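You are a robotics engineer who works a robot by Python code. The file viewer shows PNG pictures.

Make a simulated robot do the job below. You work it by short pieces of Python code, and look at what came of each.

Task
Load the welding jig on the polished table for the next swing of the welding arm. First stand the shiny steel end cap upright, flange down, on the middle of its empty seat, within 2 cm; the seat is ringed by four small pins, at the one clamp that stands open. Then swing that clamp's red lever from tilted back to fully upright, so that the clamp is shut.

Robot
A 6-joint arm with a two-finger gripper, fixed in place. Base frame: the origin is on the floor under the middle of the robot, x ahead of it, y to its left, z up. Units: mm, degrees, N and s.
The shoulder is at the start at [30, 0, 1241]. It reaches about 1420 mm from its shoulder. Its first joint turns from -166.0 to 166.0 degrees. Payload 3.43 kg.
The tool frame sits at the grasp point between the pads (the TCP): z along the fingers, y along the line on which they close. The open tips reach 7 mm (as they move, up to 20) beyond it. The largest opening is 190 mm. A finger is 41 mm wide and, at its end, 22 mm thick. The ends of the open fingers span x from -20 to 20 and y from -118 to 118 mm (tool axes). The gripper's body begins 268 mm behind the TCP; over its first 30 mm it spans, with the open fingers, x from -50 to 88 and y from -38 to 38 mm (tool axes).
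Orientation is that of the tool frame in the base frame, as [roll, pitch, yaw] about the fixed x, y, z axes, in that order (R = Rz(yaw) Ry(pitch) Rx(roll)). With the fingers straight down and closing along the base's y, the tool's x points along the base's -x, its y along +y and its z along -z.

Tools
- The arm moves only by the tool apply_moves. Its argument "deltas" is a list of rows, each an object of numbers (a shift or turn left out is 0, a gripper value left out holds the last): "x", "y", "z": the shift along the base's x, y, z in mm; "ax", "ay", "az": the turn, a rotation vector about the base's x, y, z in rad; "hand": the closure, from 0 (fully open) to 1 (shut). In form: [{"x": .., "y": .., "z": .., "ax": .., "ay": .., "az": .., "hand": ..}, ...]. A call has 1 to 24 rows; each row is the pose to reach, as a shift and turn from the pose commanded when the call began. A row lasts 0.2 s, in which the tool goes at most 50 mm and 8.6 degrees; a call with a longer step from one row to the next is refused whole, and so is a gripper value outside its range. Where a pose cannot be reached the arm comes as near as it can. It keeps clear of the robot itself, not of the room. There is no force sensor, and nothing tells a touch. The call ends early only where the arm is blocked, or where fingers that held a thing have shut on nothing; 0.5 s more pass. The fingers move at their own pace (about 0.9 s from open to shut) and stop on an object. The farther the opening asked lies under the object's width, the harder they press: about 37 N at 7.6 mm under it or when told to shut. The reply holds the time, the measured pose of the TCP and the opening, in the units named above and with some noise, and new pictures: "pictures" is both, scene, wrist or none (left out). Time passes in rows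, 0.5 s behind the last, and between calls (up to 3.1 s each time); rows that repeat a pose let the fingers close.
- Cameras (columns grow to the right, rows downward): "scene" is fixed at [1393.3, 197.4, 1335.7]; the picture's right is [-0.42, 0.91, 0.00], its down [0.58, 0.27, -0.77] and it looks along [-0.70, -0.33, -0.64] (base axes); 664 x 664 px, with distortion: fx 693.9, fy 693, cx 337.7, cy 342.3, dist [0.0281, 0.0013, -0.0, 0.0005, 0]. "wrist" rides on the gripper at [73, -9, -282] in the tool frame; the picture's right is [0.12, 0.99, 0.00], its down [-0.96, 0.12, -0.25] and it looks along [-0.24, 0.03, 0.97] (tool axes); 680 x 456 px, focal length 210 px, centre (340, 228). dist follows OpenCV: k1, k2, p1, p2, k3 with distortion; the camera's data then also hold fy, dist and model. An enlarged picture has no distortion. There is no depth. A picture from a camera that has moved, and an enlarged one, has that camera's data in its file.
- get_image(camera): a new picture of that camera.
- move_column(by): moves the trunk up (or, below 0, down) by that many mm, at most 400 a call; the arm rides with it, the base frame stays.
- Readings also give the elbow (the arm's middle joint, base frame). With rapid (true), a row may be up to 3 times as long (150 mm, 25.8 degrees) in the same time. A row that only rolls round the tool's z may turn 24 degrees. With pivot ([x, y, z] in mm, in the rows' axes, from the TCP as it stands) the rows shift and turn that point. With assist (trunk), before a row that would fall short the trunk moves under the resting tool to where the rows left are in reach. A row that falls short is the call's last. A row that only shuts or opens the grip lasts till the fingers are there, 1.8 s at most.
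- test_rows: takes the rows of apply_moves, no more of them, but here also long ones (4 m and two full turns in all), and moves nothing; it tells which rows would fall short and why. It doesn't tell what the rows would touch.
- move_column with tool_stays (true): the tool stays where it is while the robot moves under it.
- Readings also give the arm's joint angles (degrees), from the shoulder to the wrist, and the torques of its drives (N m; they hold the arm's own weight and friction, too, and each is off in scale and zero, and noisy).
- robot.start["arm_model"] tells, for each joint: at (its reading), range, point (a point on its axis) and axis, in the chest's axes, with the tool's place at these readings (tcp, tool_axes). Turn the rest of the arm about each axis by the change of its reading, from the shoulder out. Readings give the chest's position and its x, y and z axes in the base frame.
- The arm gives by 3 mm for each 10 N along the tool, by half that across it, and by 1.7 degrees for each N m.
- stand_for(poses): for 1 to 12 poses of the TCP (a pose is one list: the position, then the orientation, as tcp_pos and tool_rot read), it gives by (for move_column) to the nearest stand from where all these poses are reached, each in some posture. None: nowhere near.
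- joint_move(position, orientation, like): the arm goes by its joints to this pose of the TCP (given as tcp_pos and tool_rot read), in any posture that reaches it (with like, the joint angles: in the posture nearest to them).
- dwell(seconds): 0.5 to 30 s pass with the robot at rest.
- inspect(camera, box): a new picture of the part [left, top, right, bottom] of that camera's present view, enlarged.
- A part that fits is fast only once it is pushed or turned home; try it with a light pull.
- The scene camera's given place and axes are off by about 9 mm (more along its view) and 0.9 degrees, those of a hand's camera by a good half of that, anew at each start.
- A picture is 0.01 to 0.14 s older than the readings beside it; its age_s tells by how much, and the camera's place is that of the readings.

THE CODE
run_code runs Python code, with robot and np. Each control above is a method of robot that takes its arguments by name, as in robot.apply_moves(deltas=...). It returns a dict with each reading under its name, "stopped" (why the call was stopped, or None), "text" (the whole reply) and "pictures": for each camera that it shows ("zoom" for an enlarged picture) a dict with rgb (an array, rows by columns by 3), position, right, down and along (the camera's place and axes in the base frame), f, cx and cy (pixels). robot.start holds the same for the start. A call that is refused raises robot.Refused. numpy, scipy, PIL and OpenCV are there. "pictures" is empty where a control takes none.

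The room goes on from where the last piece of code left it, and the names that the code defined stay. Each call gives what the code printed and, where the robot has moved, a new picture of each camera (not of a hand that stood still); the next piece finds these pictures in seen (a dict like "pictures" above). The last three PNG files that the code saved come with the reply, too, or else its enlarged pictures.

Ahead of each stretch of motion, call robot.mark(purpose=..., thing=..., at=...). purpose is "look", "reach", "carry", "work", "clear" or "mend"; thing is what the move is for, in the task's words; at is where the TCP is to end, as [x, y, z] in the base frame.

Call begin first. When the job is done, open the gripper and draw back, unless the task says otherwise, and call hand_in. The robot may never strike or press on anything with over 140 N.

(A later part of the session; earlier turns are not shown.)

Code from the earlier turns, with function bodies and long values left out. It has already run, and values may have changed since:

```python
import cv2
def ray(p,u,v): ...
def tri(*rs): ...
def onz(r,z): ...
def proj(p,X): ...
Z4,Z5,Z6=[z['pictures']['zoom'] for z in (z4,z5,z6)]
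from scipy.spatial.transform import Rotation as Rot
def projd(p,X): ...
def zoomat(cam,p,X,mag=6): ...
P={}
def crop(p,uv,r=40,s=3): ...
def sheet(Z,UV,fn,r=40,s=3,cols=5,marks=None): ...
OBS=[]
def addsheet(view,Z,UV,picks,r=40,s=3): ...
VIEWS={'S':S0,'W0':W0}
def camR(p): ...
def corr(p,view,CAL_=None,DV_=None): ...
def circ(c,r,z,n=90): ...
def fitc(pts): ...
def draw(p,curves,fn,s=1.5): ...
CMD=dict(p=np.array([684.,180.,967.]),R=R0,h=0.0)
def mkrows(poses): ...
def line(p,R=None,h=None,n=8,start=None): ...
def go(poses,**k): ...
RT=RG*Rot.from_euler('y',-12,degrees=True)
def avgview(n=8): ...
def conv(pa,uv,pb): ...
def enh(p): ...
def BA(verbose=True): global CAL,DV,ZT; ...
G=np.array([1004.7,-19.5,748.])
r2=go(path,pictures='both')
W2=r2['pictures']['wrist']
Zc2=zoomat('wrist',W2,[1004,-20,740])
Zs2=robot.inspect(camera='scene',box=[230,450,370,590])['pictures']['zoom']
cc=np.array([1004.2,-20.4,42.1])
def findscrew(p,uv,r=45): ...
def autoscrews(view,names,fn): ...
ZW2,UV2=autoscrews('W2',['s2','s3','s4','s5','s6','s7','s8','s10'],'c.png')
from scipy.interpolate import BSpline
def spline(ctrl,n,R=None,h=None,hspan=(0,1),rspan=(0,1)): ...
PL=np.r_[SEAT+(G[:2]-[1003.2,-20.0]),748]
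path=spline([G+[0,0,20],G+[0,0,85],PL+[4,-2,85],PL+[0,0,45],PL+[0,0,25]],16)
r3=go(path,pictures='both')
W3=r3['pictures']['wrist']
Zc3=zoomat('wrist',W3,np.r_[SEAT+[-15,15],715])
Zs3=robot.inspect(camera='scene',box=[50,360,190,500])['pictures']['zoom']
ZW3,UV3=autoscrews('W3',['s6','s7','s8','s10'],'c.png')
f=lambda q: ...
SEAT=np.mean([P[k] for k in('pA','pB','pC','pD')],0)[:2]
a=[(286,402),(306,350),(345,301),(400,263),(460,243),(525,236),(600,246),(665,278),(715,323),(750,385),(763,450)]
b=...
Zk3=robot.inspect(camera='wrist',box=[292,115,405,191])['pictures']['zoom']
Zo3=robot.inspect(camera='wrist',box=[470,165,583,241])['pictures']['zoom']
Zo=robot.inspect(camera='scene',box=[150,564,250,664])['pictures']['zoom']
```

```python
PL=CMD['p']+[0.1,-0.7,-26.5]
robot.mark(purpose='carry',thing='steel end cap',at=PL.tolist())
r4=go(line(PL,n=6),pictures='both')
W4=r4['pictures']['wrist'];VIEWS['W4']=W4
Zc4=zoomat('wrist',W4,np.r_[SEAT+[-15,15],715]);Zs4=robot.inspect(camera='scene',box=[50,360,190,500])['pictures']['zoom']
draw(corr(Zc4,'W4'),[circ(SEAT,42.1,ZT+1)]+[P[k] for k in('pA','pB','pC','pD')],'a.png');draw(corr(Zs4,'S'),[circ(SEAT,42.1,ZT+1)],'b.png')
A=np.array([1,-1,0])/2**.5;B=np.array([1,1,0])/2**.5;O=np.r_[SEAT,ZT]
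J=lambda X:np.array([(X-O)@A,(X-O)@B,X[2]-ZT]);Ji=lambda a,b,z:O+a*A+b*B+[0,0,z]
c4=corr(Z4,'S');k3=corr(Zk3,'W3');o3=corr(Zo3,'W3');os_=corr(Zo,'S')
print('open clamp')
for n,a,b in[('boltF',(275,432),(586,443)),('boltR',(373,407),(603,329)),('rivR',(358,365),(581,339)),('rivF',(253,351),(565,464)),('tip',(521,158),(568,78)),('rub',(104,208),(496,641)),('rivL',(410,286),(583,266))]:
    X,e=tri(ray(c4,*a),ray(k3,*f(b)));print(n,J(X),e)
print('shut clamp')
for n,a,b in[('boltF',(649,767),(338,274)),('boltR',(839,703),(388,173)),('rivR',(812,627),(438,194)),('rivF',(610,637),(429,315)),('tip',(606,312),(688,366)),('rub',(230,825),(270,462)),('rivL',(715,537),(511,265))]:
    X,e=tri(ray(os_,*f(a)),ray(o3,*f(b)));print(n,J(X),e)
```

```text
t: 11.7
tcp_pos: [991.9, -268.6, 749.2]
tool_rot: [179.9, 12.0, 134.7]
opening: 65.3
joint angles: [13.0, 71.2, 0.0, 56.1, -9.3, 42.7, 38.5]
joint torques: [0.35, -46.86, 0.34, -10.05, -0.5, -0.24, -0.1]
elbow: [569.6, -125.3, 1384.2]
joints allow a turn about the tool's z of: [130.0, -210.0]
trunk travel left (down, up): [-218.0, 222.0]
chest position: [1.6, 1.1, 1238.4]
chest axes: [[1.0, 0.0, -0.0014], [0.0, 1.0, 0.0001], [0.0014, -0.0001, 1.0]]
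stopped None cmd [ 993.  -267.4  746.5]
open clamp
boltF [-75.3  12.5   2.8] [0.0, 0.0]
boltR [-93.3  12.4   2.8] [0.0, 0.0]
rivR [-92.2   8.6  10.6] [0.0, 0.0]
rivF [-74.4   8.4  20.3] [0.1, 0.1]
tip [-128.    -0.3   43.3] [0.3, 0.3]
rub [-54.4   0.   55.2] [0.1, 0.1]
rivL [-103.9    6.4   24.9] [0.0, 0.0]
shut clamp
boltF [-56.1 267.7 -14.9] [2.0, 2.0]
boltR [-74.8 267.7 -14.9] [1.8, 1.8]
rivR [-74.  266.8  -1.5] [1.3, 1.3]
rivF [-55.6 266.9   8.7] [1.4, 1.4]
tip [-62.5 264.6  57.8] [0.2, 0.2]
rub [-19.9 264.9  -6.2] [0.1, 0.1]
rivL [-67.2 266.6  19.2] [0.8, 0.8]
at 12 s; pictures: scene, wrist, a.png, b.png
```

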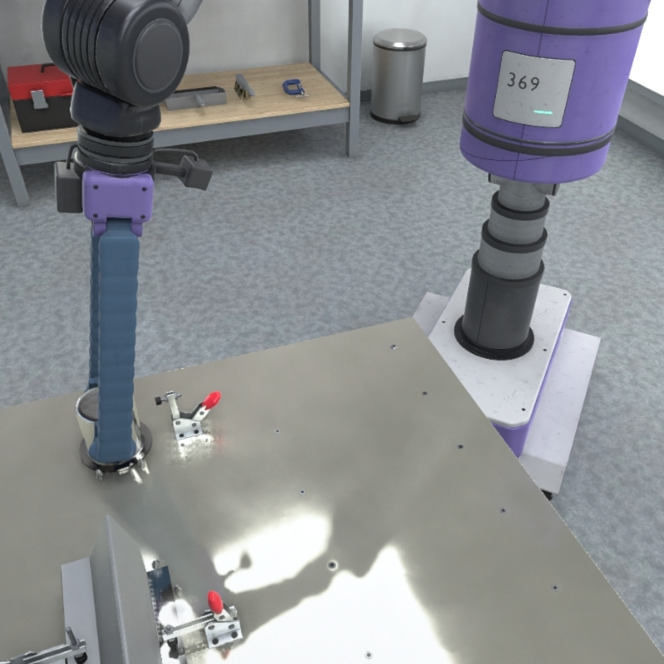

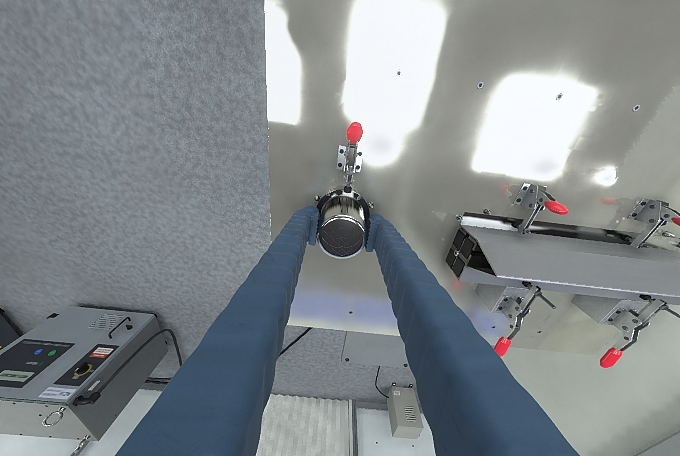

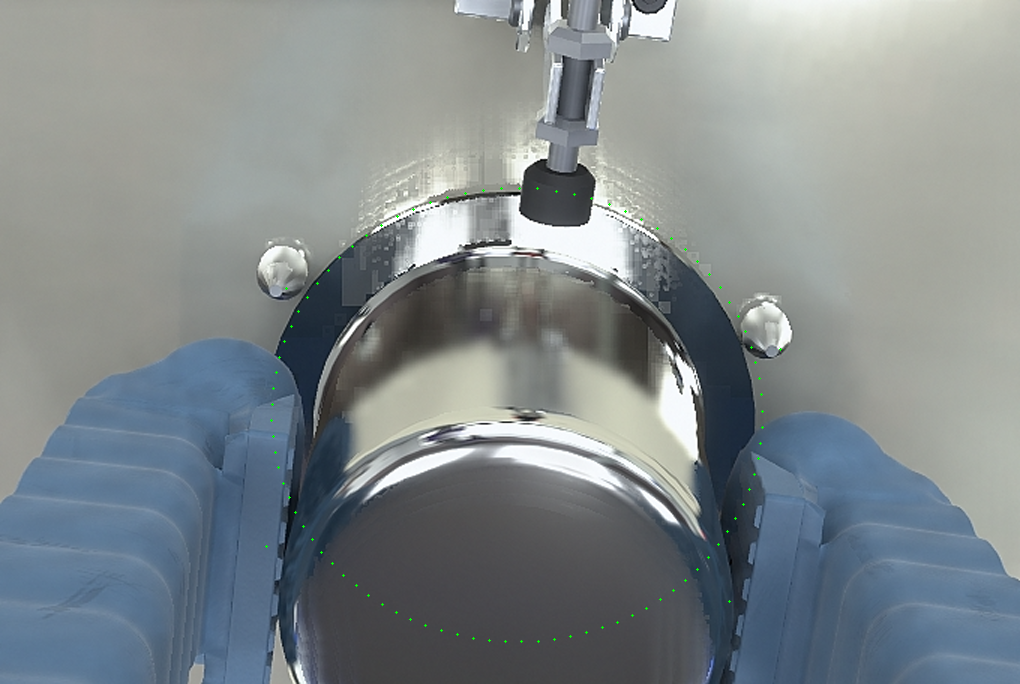

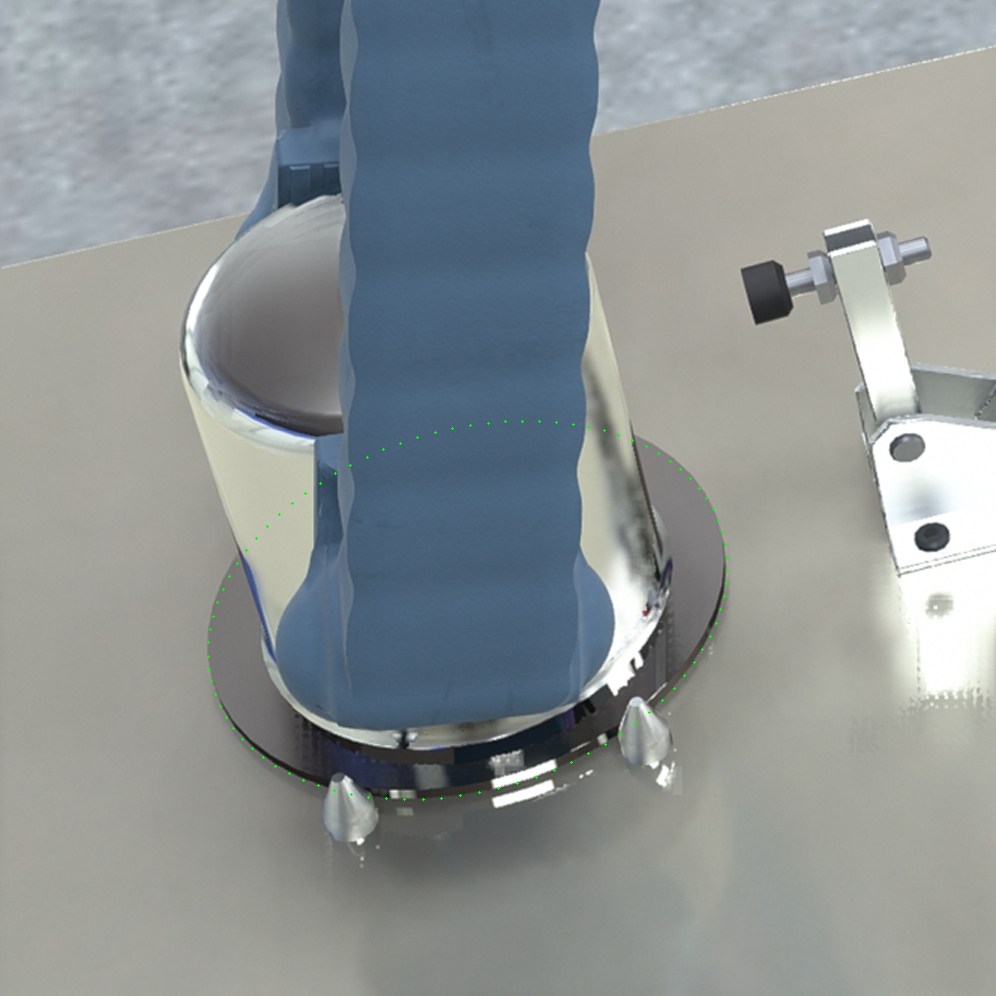

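```python
def onb(r,b):
    o,d=r;return J(o+d*((b-(o-O)@B)/(d@B)))
print('shut: rivR',onb(ray(os_,*f((812,627))),264.6+8.6),'rivF',onb(ray(os_,*f((610,637))),264.6+8.6),'rivL',onb(ray(os_,*f((715,537))),264.6+6.4))
print('shut(wrist): rivR',onb(ray(o3,*f((438,194))),264.6-8.6),'rivF',onb(ray(o3,*f((429,315))),264.6-8.6),'rivL',onb(ray(o3,*f((511,265))),264.6-6.4))
print('open outline',[onb(ray(c4,*q),0) for q in[(535,172),(512,226),(470,255),(460,160),(510,141),(274,165),(197,145)]])
robot.mark(purpose='clear',thing='steel end cap',at=CMD['p'].tolist())
r5=go([(CMD['p'],RT,0.5)])
BK=Ji(-172,0.7,50)
robot.mark(purpose='reach',thing="clamp's red lever",at=BK.tolist())
path=spline([Ji(-40,0.7,66),Ji(-130,0.7,66),BK],10)
path=[(p,R,float(np.interp(-J(p)[0],[0,55,150,165,171],[.5,.5,.76,.84,1.0]))) for p,R,h in path]
for p,R,h in path:print(J(p),round(h,2))
r6=go(path,pictures='both')
W6=r6['pictures']['wrist'];VIEWS['W6']=W6
Zc6=zoomat('wrist',W6,Ji(-125,0,40),mag=5);Zs6=robot.inspect(camera='scene',box=[70,320,280,530])['pictures']['zoom']
draw(corr(Zc6,'W6'),[Ji(-128,-.3,43.3)],'a.png');draw(corr(Zs6,'S'),[circ(SEAT,42.1,ZT+1)],'b.png')
```

```text
shut: rivR [-74.8 273.2   9.7] rivF [-56.8 273.2  19.5] rivL [-67.7 271.   26.6]
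shut(wrist): rivR [-74.8 256.   11.1] rivF [-57.  256.   21.1] rivL [-68.2 258.2  28.4]
open outline [array([-129.8,   -0. ,   39.4]), array([-124.4,   -0. ,   27.4]), array([-116.1,   -0. ,   22.7]), array([-116.8,   -0. ,   46.7]), array([-126.1,   -0. ,   48.4]), array([-84.4,  -0. ,  55.9]), array([-72.1,  -0. ,  64.7])]
t: 12.7
tcp_pos: [993.2, -268.0, 746.6]
tool_rot: [179.9, 11.9, 134.7]
opening: 95.2
joint angles: [13.0, 71.4, 0.0, 55.9, -9.2, 42.9, 38.5]
joint torques: [-0.48, -45.72, 0.59, -9.59, -0.32, -0.02, -0.13]
elbow: [569.5, -126.9, 1377.6]
joints allow a turn about the tool's z of: [130.0, -210.0]
trunk travel left (down, up): [-218.0, 222.0]
chest position: [1.5, 1.1, 1238.4]
chest axes: [[1.0, 0.0, -0.0013], [0.0, 1.0, 0.0001], [0.0013, -0.0001, 1.0]]
stopped None cmd [ 993.  -267.4  746.5]
[-2.8  0.8 43.9] 0.5
[-14.3   0.8  49. ] 0.5
[-33.    0.8  54.6] 0.5
[-57.3   0.7  58.9] 0.51
[-84.6   0.7  61. ] 0.58
[-112.     0.7   60.7] 0.66
[-136.5    0.7   58.4] 0.72
[-155.8    0.7   54.9] 0.79
[-167.9    0.7   51.5] 0.92
[-172.     0.7   50. ] 1.0
t: 15.0
tcp_pos: [869.7, -146.6, 757.5]
tool_rot: [-180.0, 12.1, 134.7]
opening: 0.2
joint angles: [6.2, 58.5, 0.0, 88.5, -18.5, 24.6, 55.5]
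joint torques: [-0.78, -39.2, 0.49, -7.55, -0.49, 0.1, 0.04]
elbow: [534.7, -55.9, 1501.2]
joints allow a turn about the tool's z of: [110.0, -220.0]
trunk travel left (down, up): [-218.0, 222.0]
chest position: [1.4, 1.1, 1238.4]
chest axes: [[1.0, 0.0, -0.0012], [0.0, 1.0, 0.0001], [0.0012, -0.0001, 1.0]]
stopped None cmd [ 870.6 -145.1  754.7]
at 15 s; pictures: scene, wrist, a.png, b.png
```

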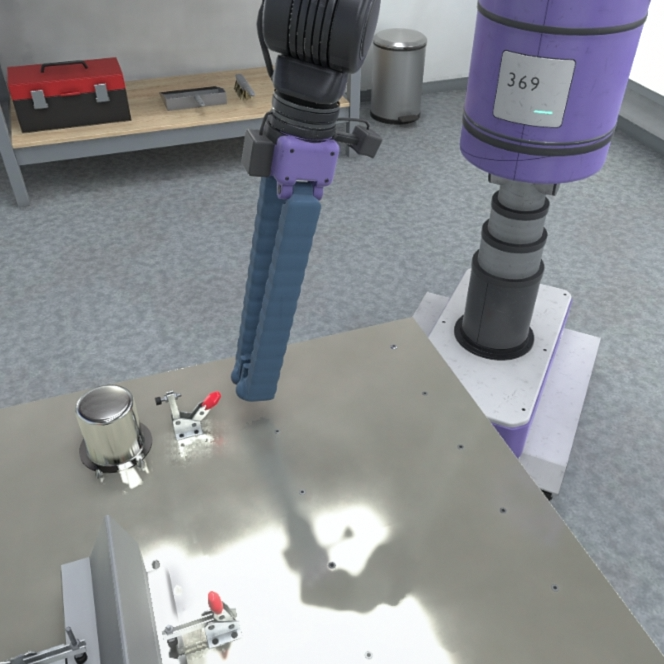

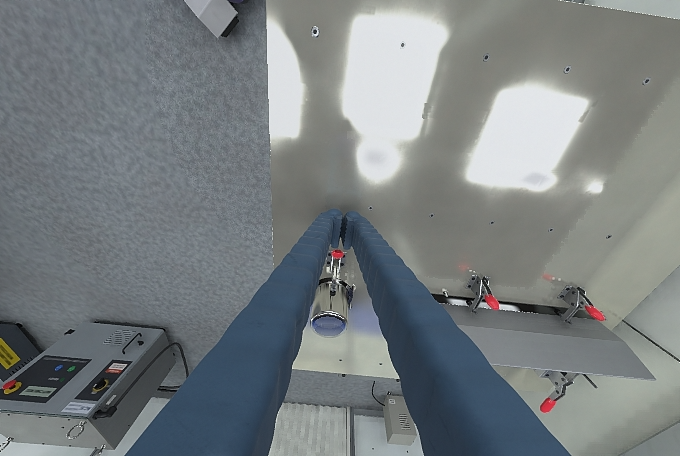

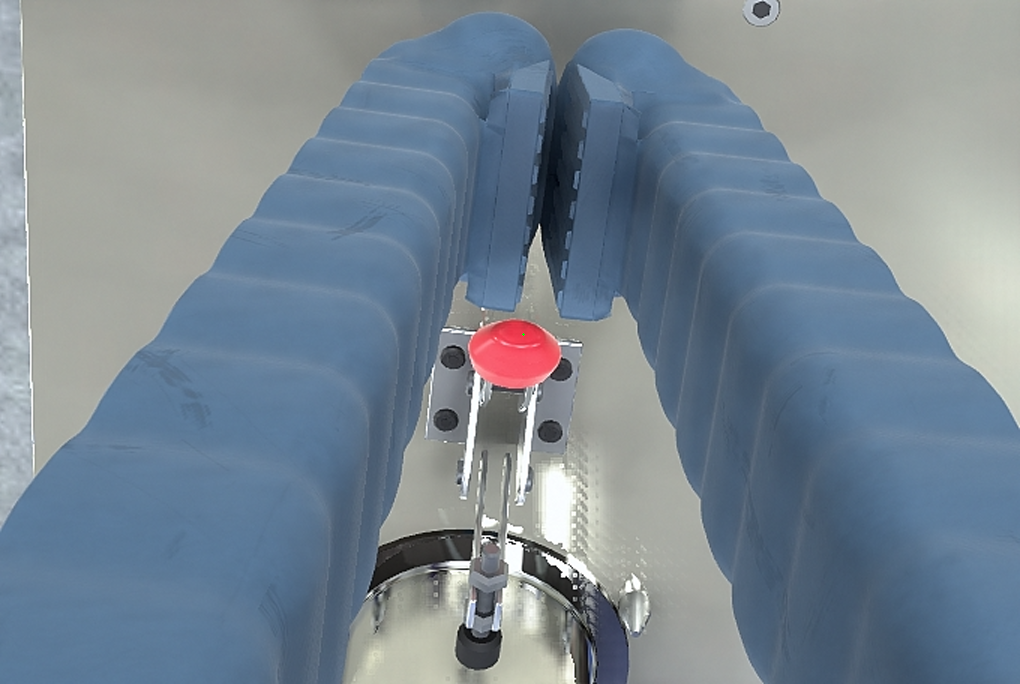

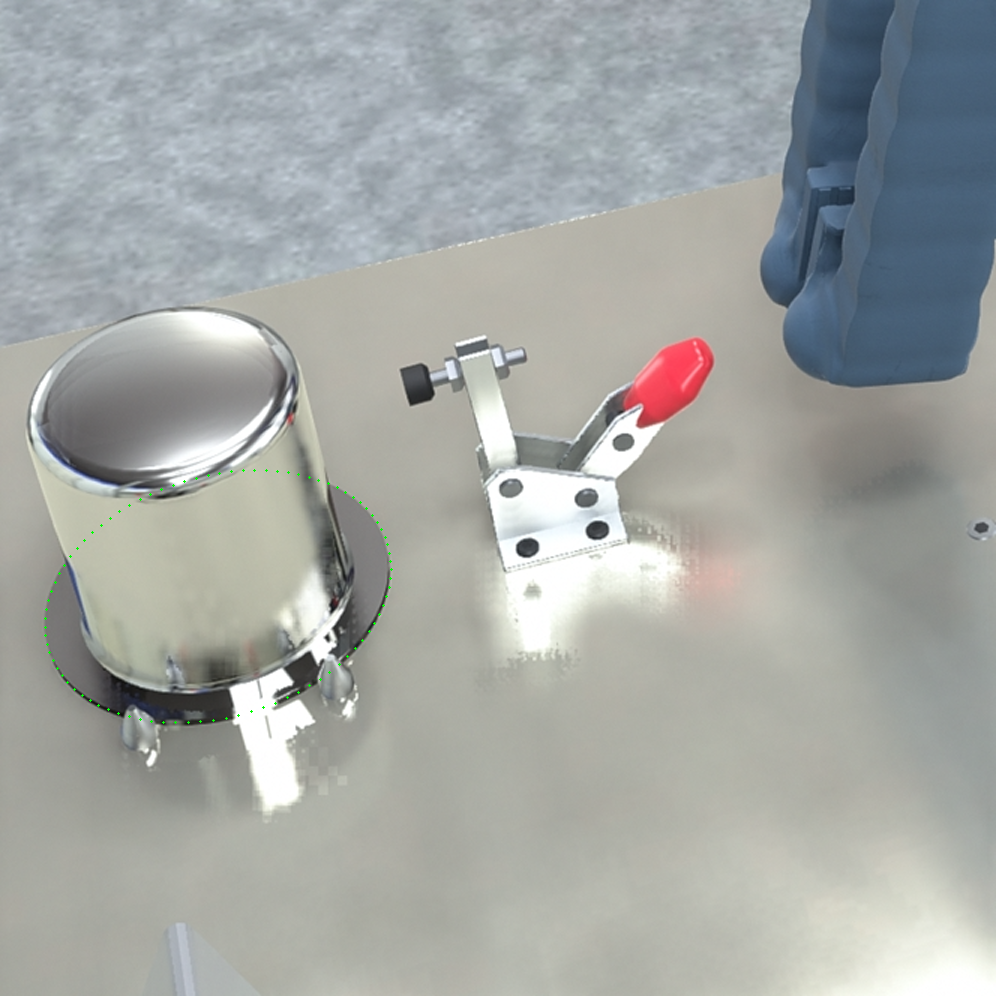

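```python
PV=np.array([-92.2,10.6])
def arc(phi):
    c,s=np.cos(np.radians(phi)),np.sin(np.radians(phi));return PV+[5.5*c+44*s-20,-5.5*s+44*c]
Q=np.array([[-172,50],[-164,43],[-157,39.5],[-151,39]]+[arc(p) for p in np.linspace(-55,-4,30)])
L=np.r_[0,np.cumsum(np.linalg.norm(np.diff(Q,axis=0),axis=1))];n=14;path=[]
for i in range(1,n+1):
    s=(.5-.5*np.cos(np.pi*i/n))*L[-1];path.append((Ji(np.interp(s,L,Q[:,0]),0.6,np.interp(s,L,Q[:,1])),RT,1.0))
print(np.array([J(p[0]) for p in path]))
robot.mark(purpose='work',thing="clamp's red lever",at=Ji(-105,0.6,54.5).tolist())
r7=go(path,pictures='both');print(J(np.array(r7['tcp_pos'])))
def look(r,name):
    W=r['pictures']['wrist'];VIEWS[name]=W
    zc=zoomat('wrist',W,Ji(-75,0,40),mag=6);zs=robot.inspect(camera='scene',box=[125,355,235,465])['pictures']['zoom']
    m=[Ji(-80.2,0,57.8),Ji(-39,0,2),Ji(-85.3,6.4,27.7)]
    draw(corr(zc,name),m,'a.png');draw(corr(zs,'S'),m,'b.png');return zc,zs
Zc7,Zs7=look(r7,'W7')
```

```text
[[-171.3    0.6   49.4]
 [-169.4    0.6   47.7]
 [-166.3    0.6   45. ]
 [-161.7    0.6   41.9]
 [-155.6    0.6   39.4]
 [-148.3    0.6   39.6]
 [-141.9    0.6   43.5]
 [-135.7    0.6   48.2]
 [-129.2    0.6   51.6]
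 [-122.9    0.6   53.6]
 [-117.4    0.6   54.6]
 [-113.2    0.6   54.9]
 [-110.7    0.6   54.9]
 [-109.8    0.6   54.9]]
t: 18.1
tcp_pos: [914.2, -190.8, 761.0]
tool_rot: [-180.0, 11.9, 134.5]
opening: 0.2
joint angles: [9.0, 61.7, 0.0, 78.7, -13.9, 30.6, 47.8]
joint torques: [-1.16, -41.83, 0.79, -8.01, -0.47, -0.08, -0.06]
elbow: [545.1, -81.3, 1472.0]
joints allow a turn about the tool's z of: [120.0, -220.0]
trunk travel left (down, up): [-218.0, 222.0]
chest position: [1.5, 1.0, 1238.4]
chest axes: [[1.0, 0.0, -0.0013], [0.0, 1.0, 0.0001], [0.0013, -0.0001, 1.0]]
stopped None cmd [ 914.5 -189.2  759.5]
[-108.8   -0.7   56.3]
at 18 s; pictures: scene, wrist, a.png, b.png
```

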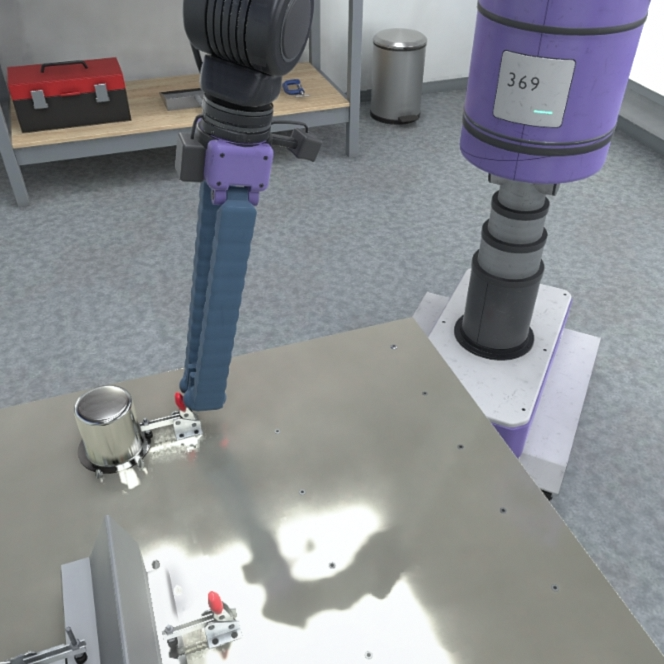

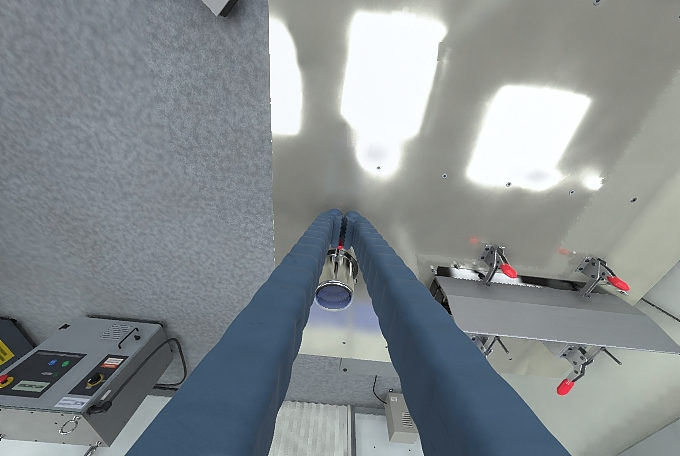

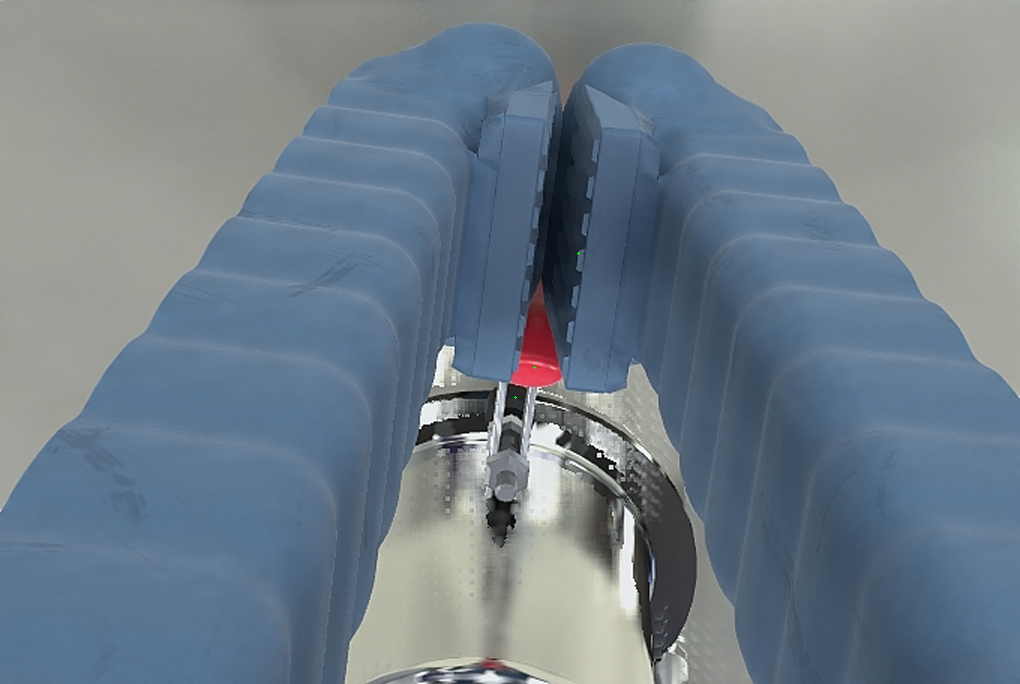

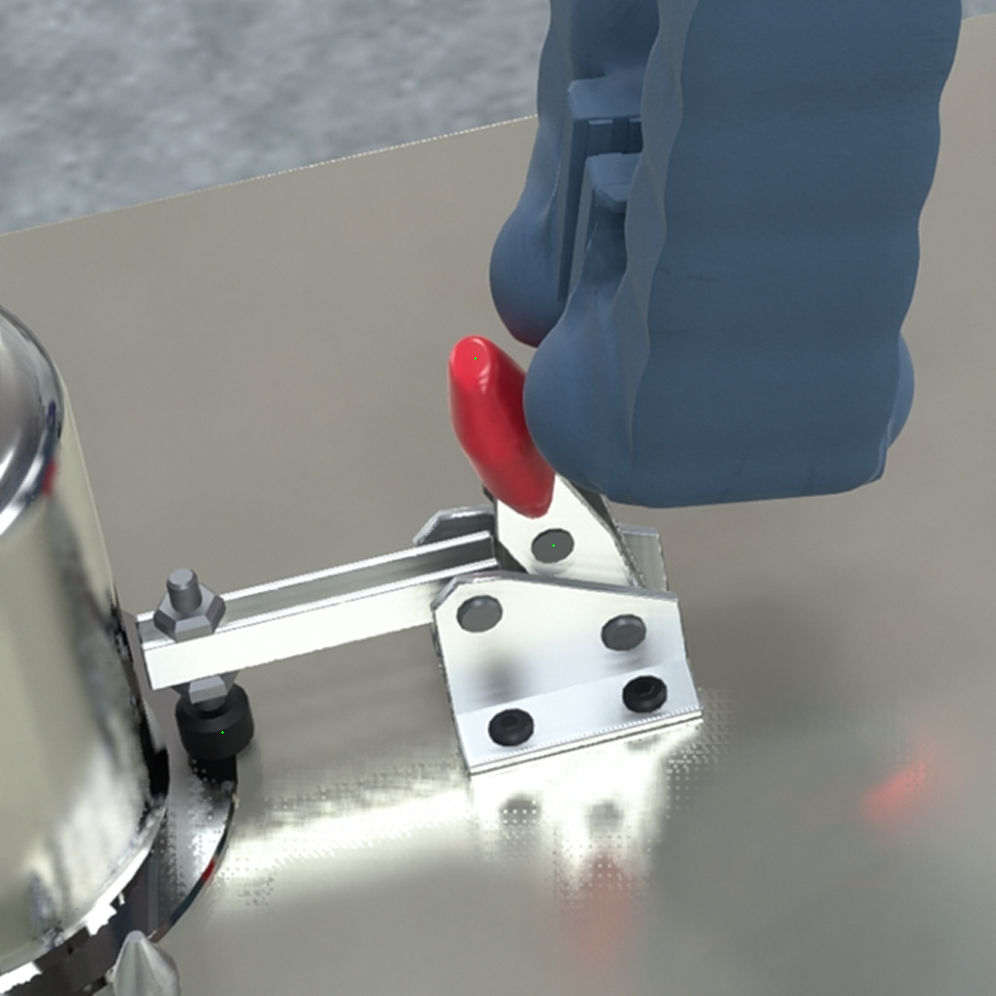

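```python
Zs8=robot.inspect(camera='scene',box=[60,375,170,485])['pictures']['zoom']
draw(corr(Zs8,'S'),[circ(SEAT,42.1,ZT+1),circ(SEAT,31.5,ZT+68)],'a.png')
Zs9=robot.inspect(camera='scene',box=[70,320,280,530])['pictures']['zoom']
draw(corr(Zs9,'S'),[circ(SEAT,42.1,ZT+1)],'b.png')
s7=corr(Zs7,'S')
print('arm top edge',onb(ray(s7,*f((147,650))),3.5),onb(ray(s7,*f((490,563))),3.5),'tip',onb(ray(s7,*f((474,357))),0))
```

```text
arm top edge [-32.2   3.5  23.7] [-77.1   3.5  24.4] tip [-80.1  -0.   58. ]
at 18 s; pictures: a.png, b.png
```

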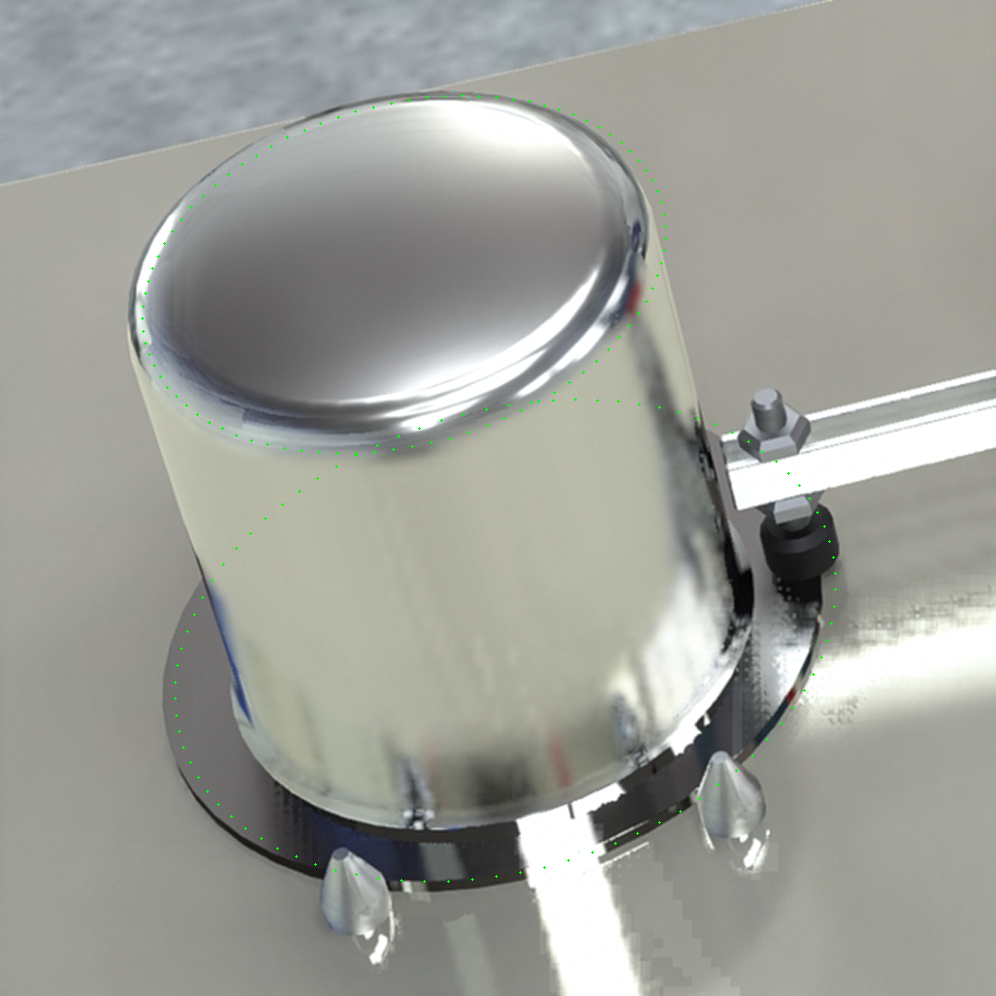

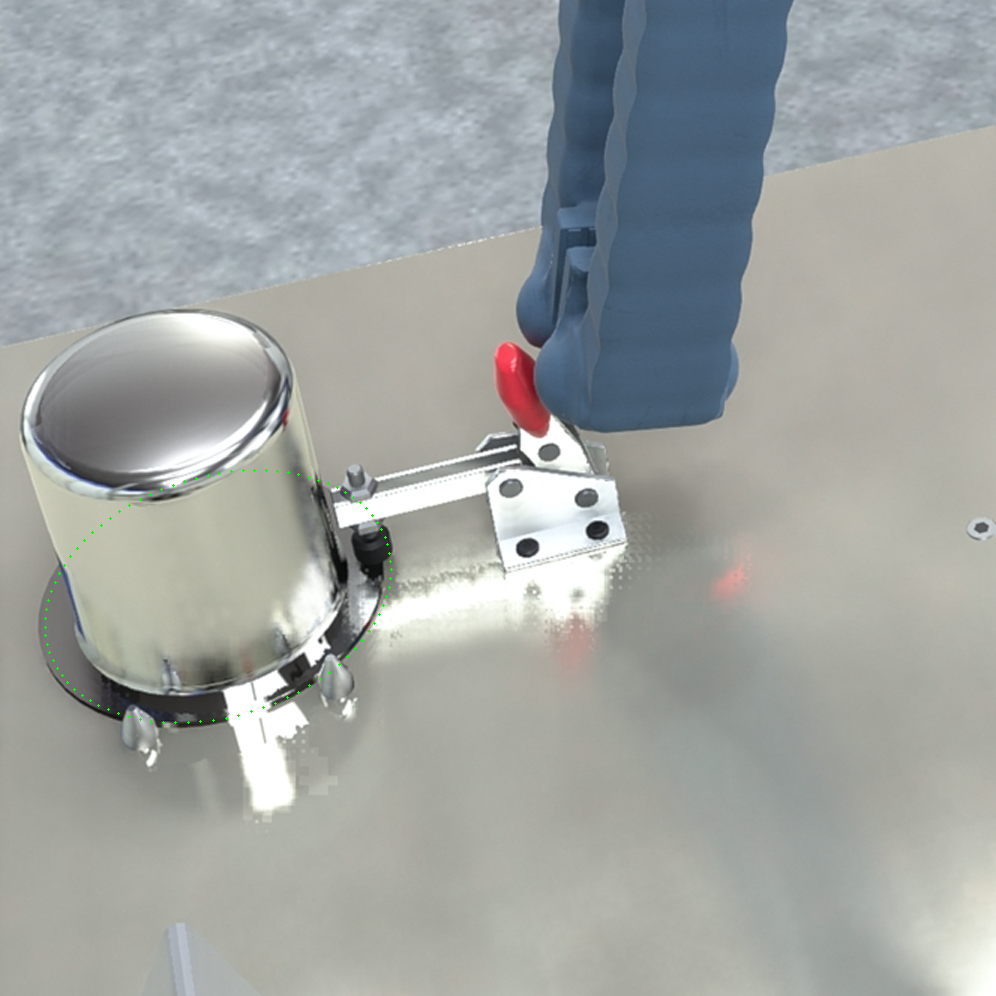

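```python
END=Ji(-270,0.6,230)
robot.mark(purpose='clear',thing="clamp's red lever",at=END.tolist())
r8=go(spline([Ji(-150,0.6,65),END],10,h=0.0,hspan=(0.15,0.95)),pictures='both')
Zs10=robot.inspect(camera='scene',box=[65,350,225,510])['pictures']['zoom'];s10=corr(Zs10,'S')
draw(s10,[Ji(-80.2,0,57.8),Ji(-85.3,6.4,27.7),circ(SEAT,42.1,ZT+1)],'a.png')
VIEWS['W8']=r8['pictures']['wrist'];draw(zoomat('wrist',VIEWS['W8'],Ji(-35,0,30)),[],'b.png')
```

```text
t: 20.5
tcp_pos: [800.0, -77.1, 936.0]
tool_rot: [-179.9, 12.1, 135.0]
opening: 190.1
joint angles: [1.2, 40.1, 0.0, 100.6, -16.3, 31.7, 57.4]
joint torques: [-0.23, -33.31, 0.38, -8.3, -0.37, 0.09, -0.07]
elbow: [431.7, -9.1, 1647.2]
joints allow a turn about the tool's z of: [110.0, -230.0]
trunk travel left (down, up): [-218.0, 222.0]
chest position: [1.2, 1.2, 1238.4]
chest axes: [[1.0, 0.0, -0.0011], [0.0, 1.0, 0.0], [0.0011, 0.0, 1.0]]
stopped None cmd [801.2 -75.9 934.7]
at 20 s; pictures: scene, wrist, a.png, b.png
```

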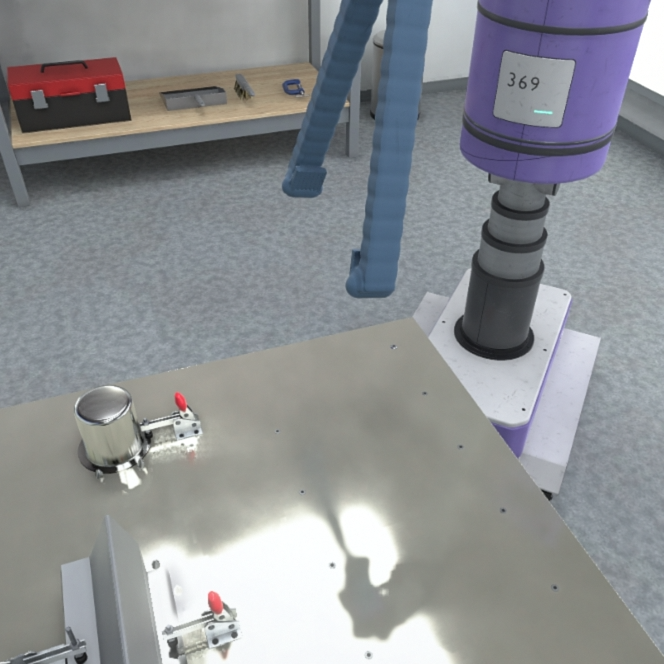

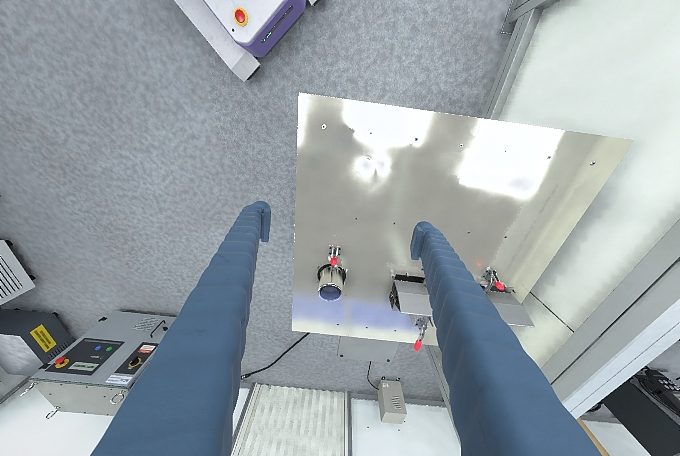

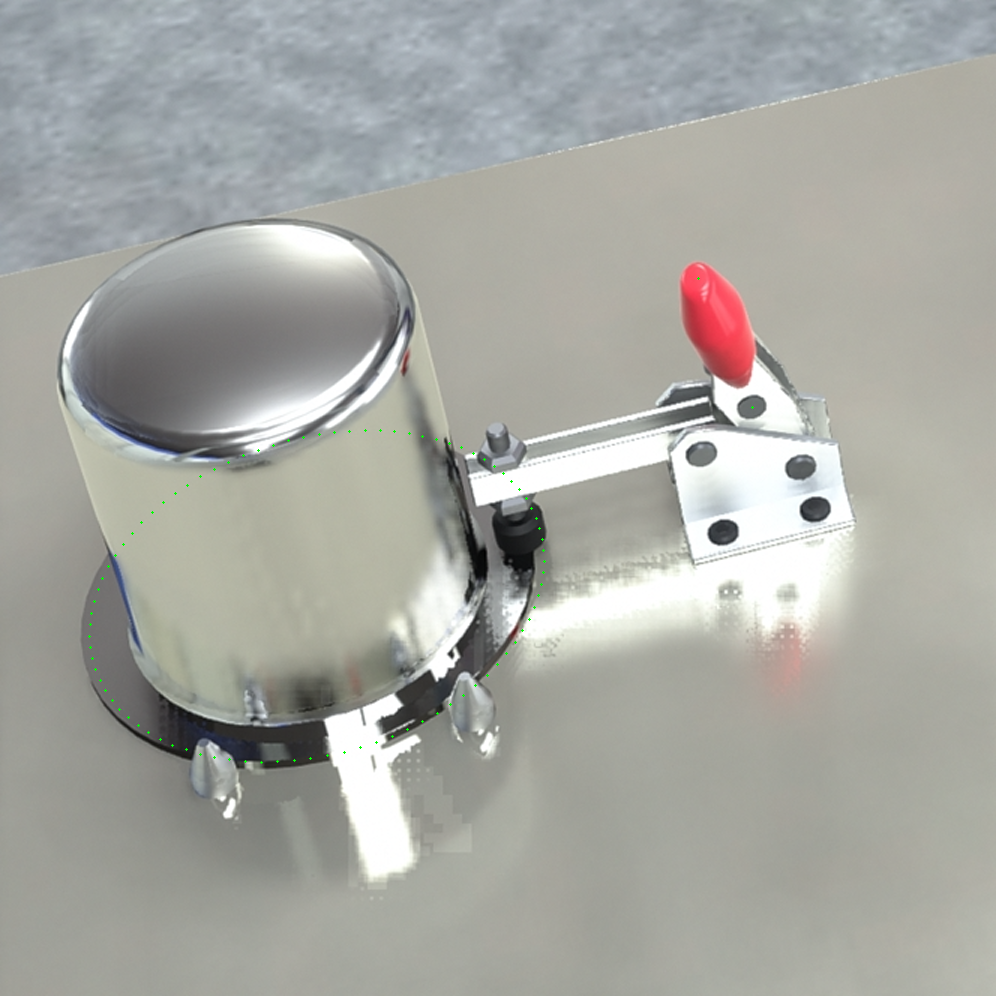

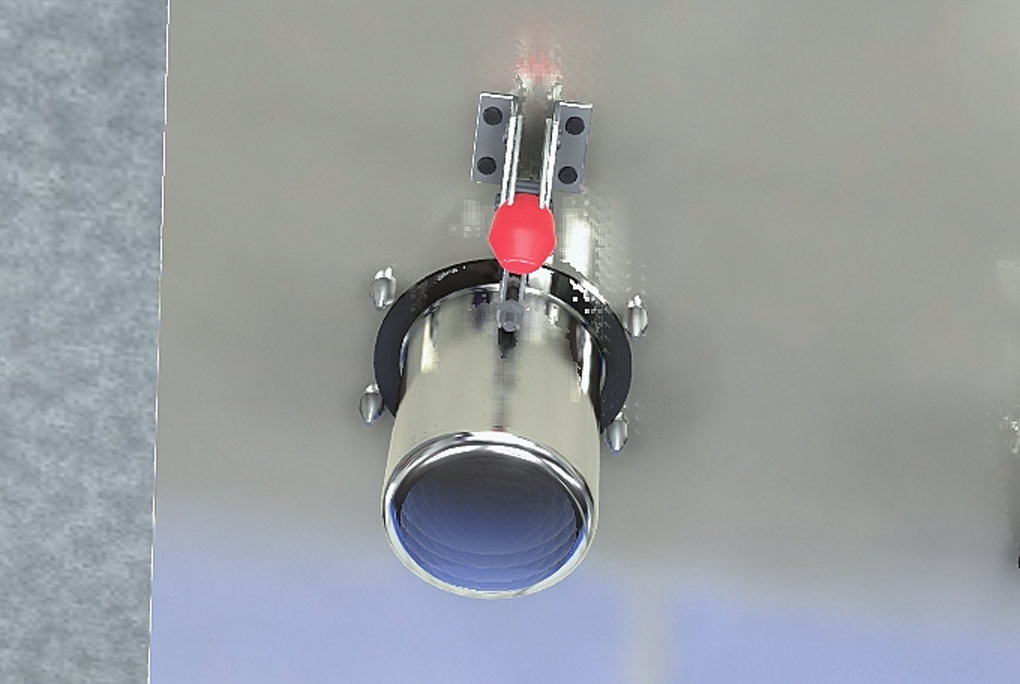

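Request:
hand_in()

```text
Handed in.
```

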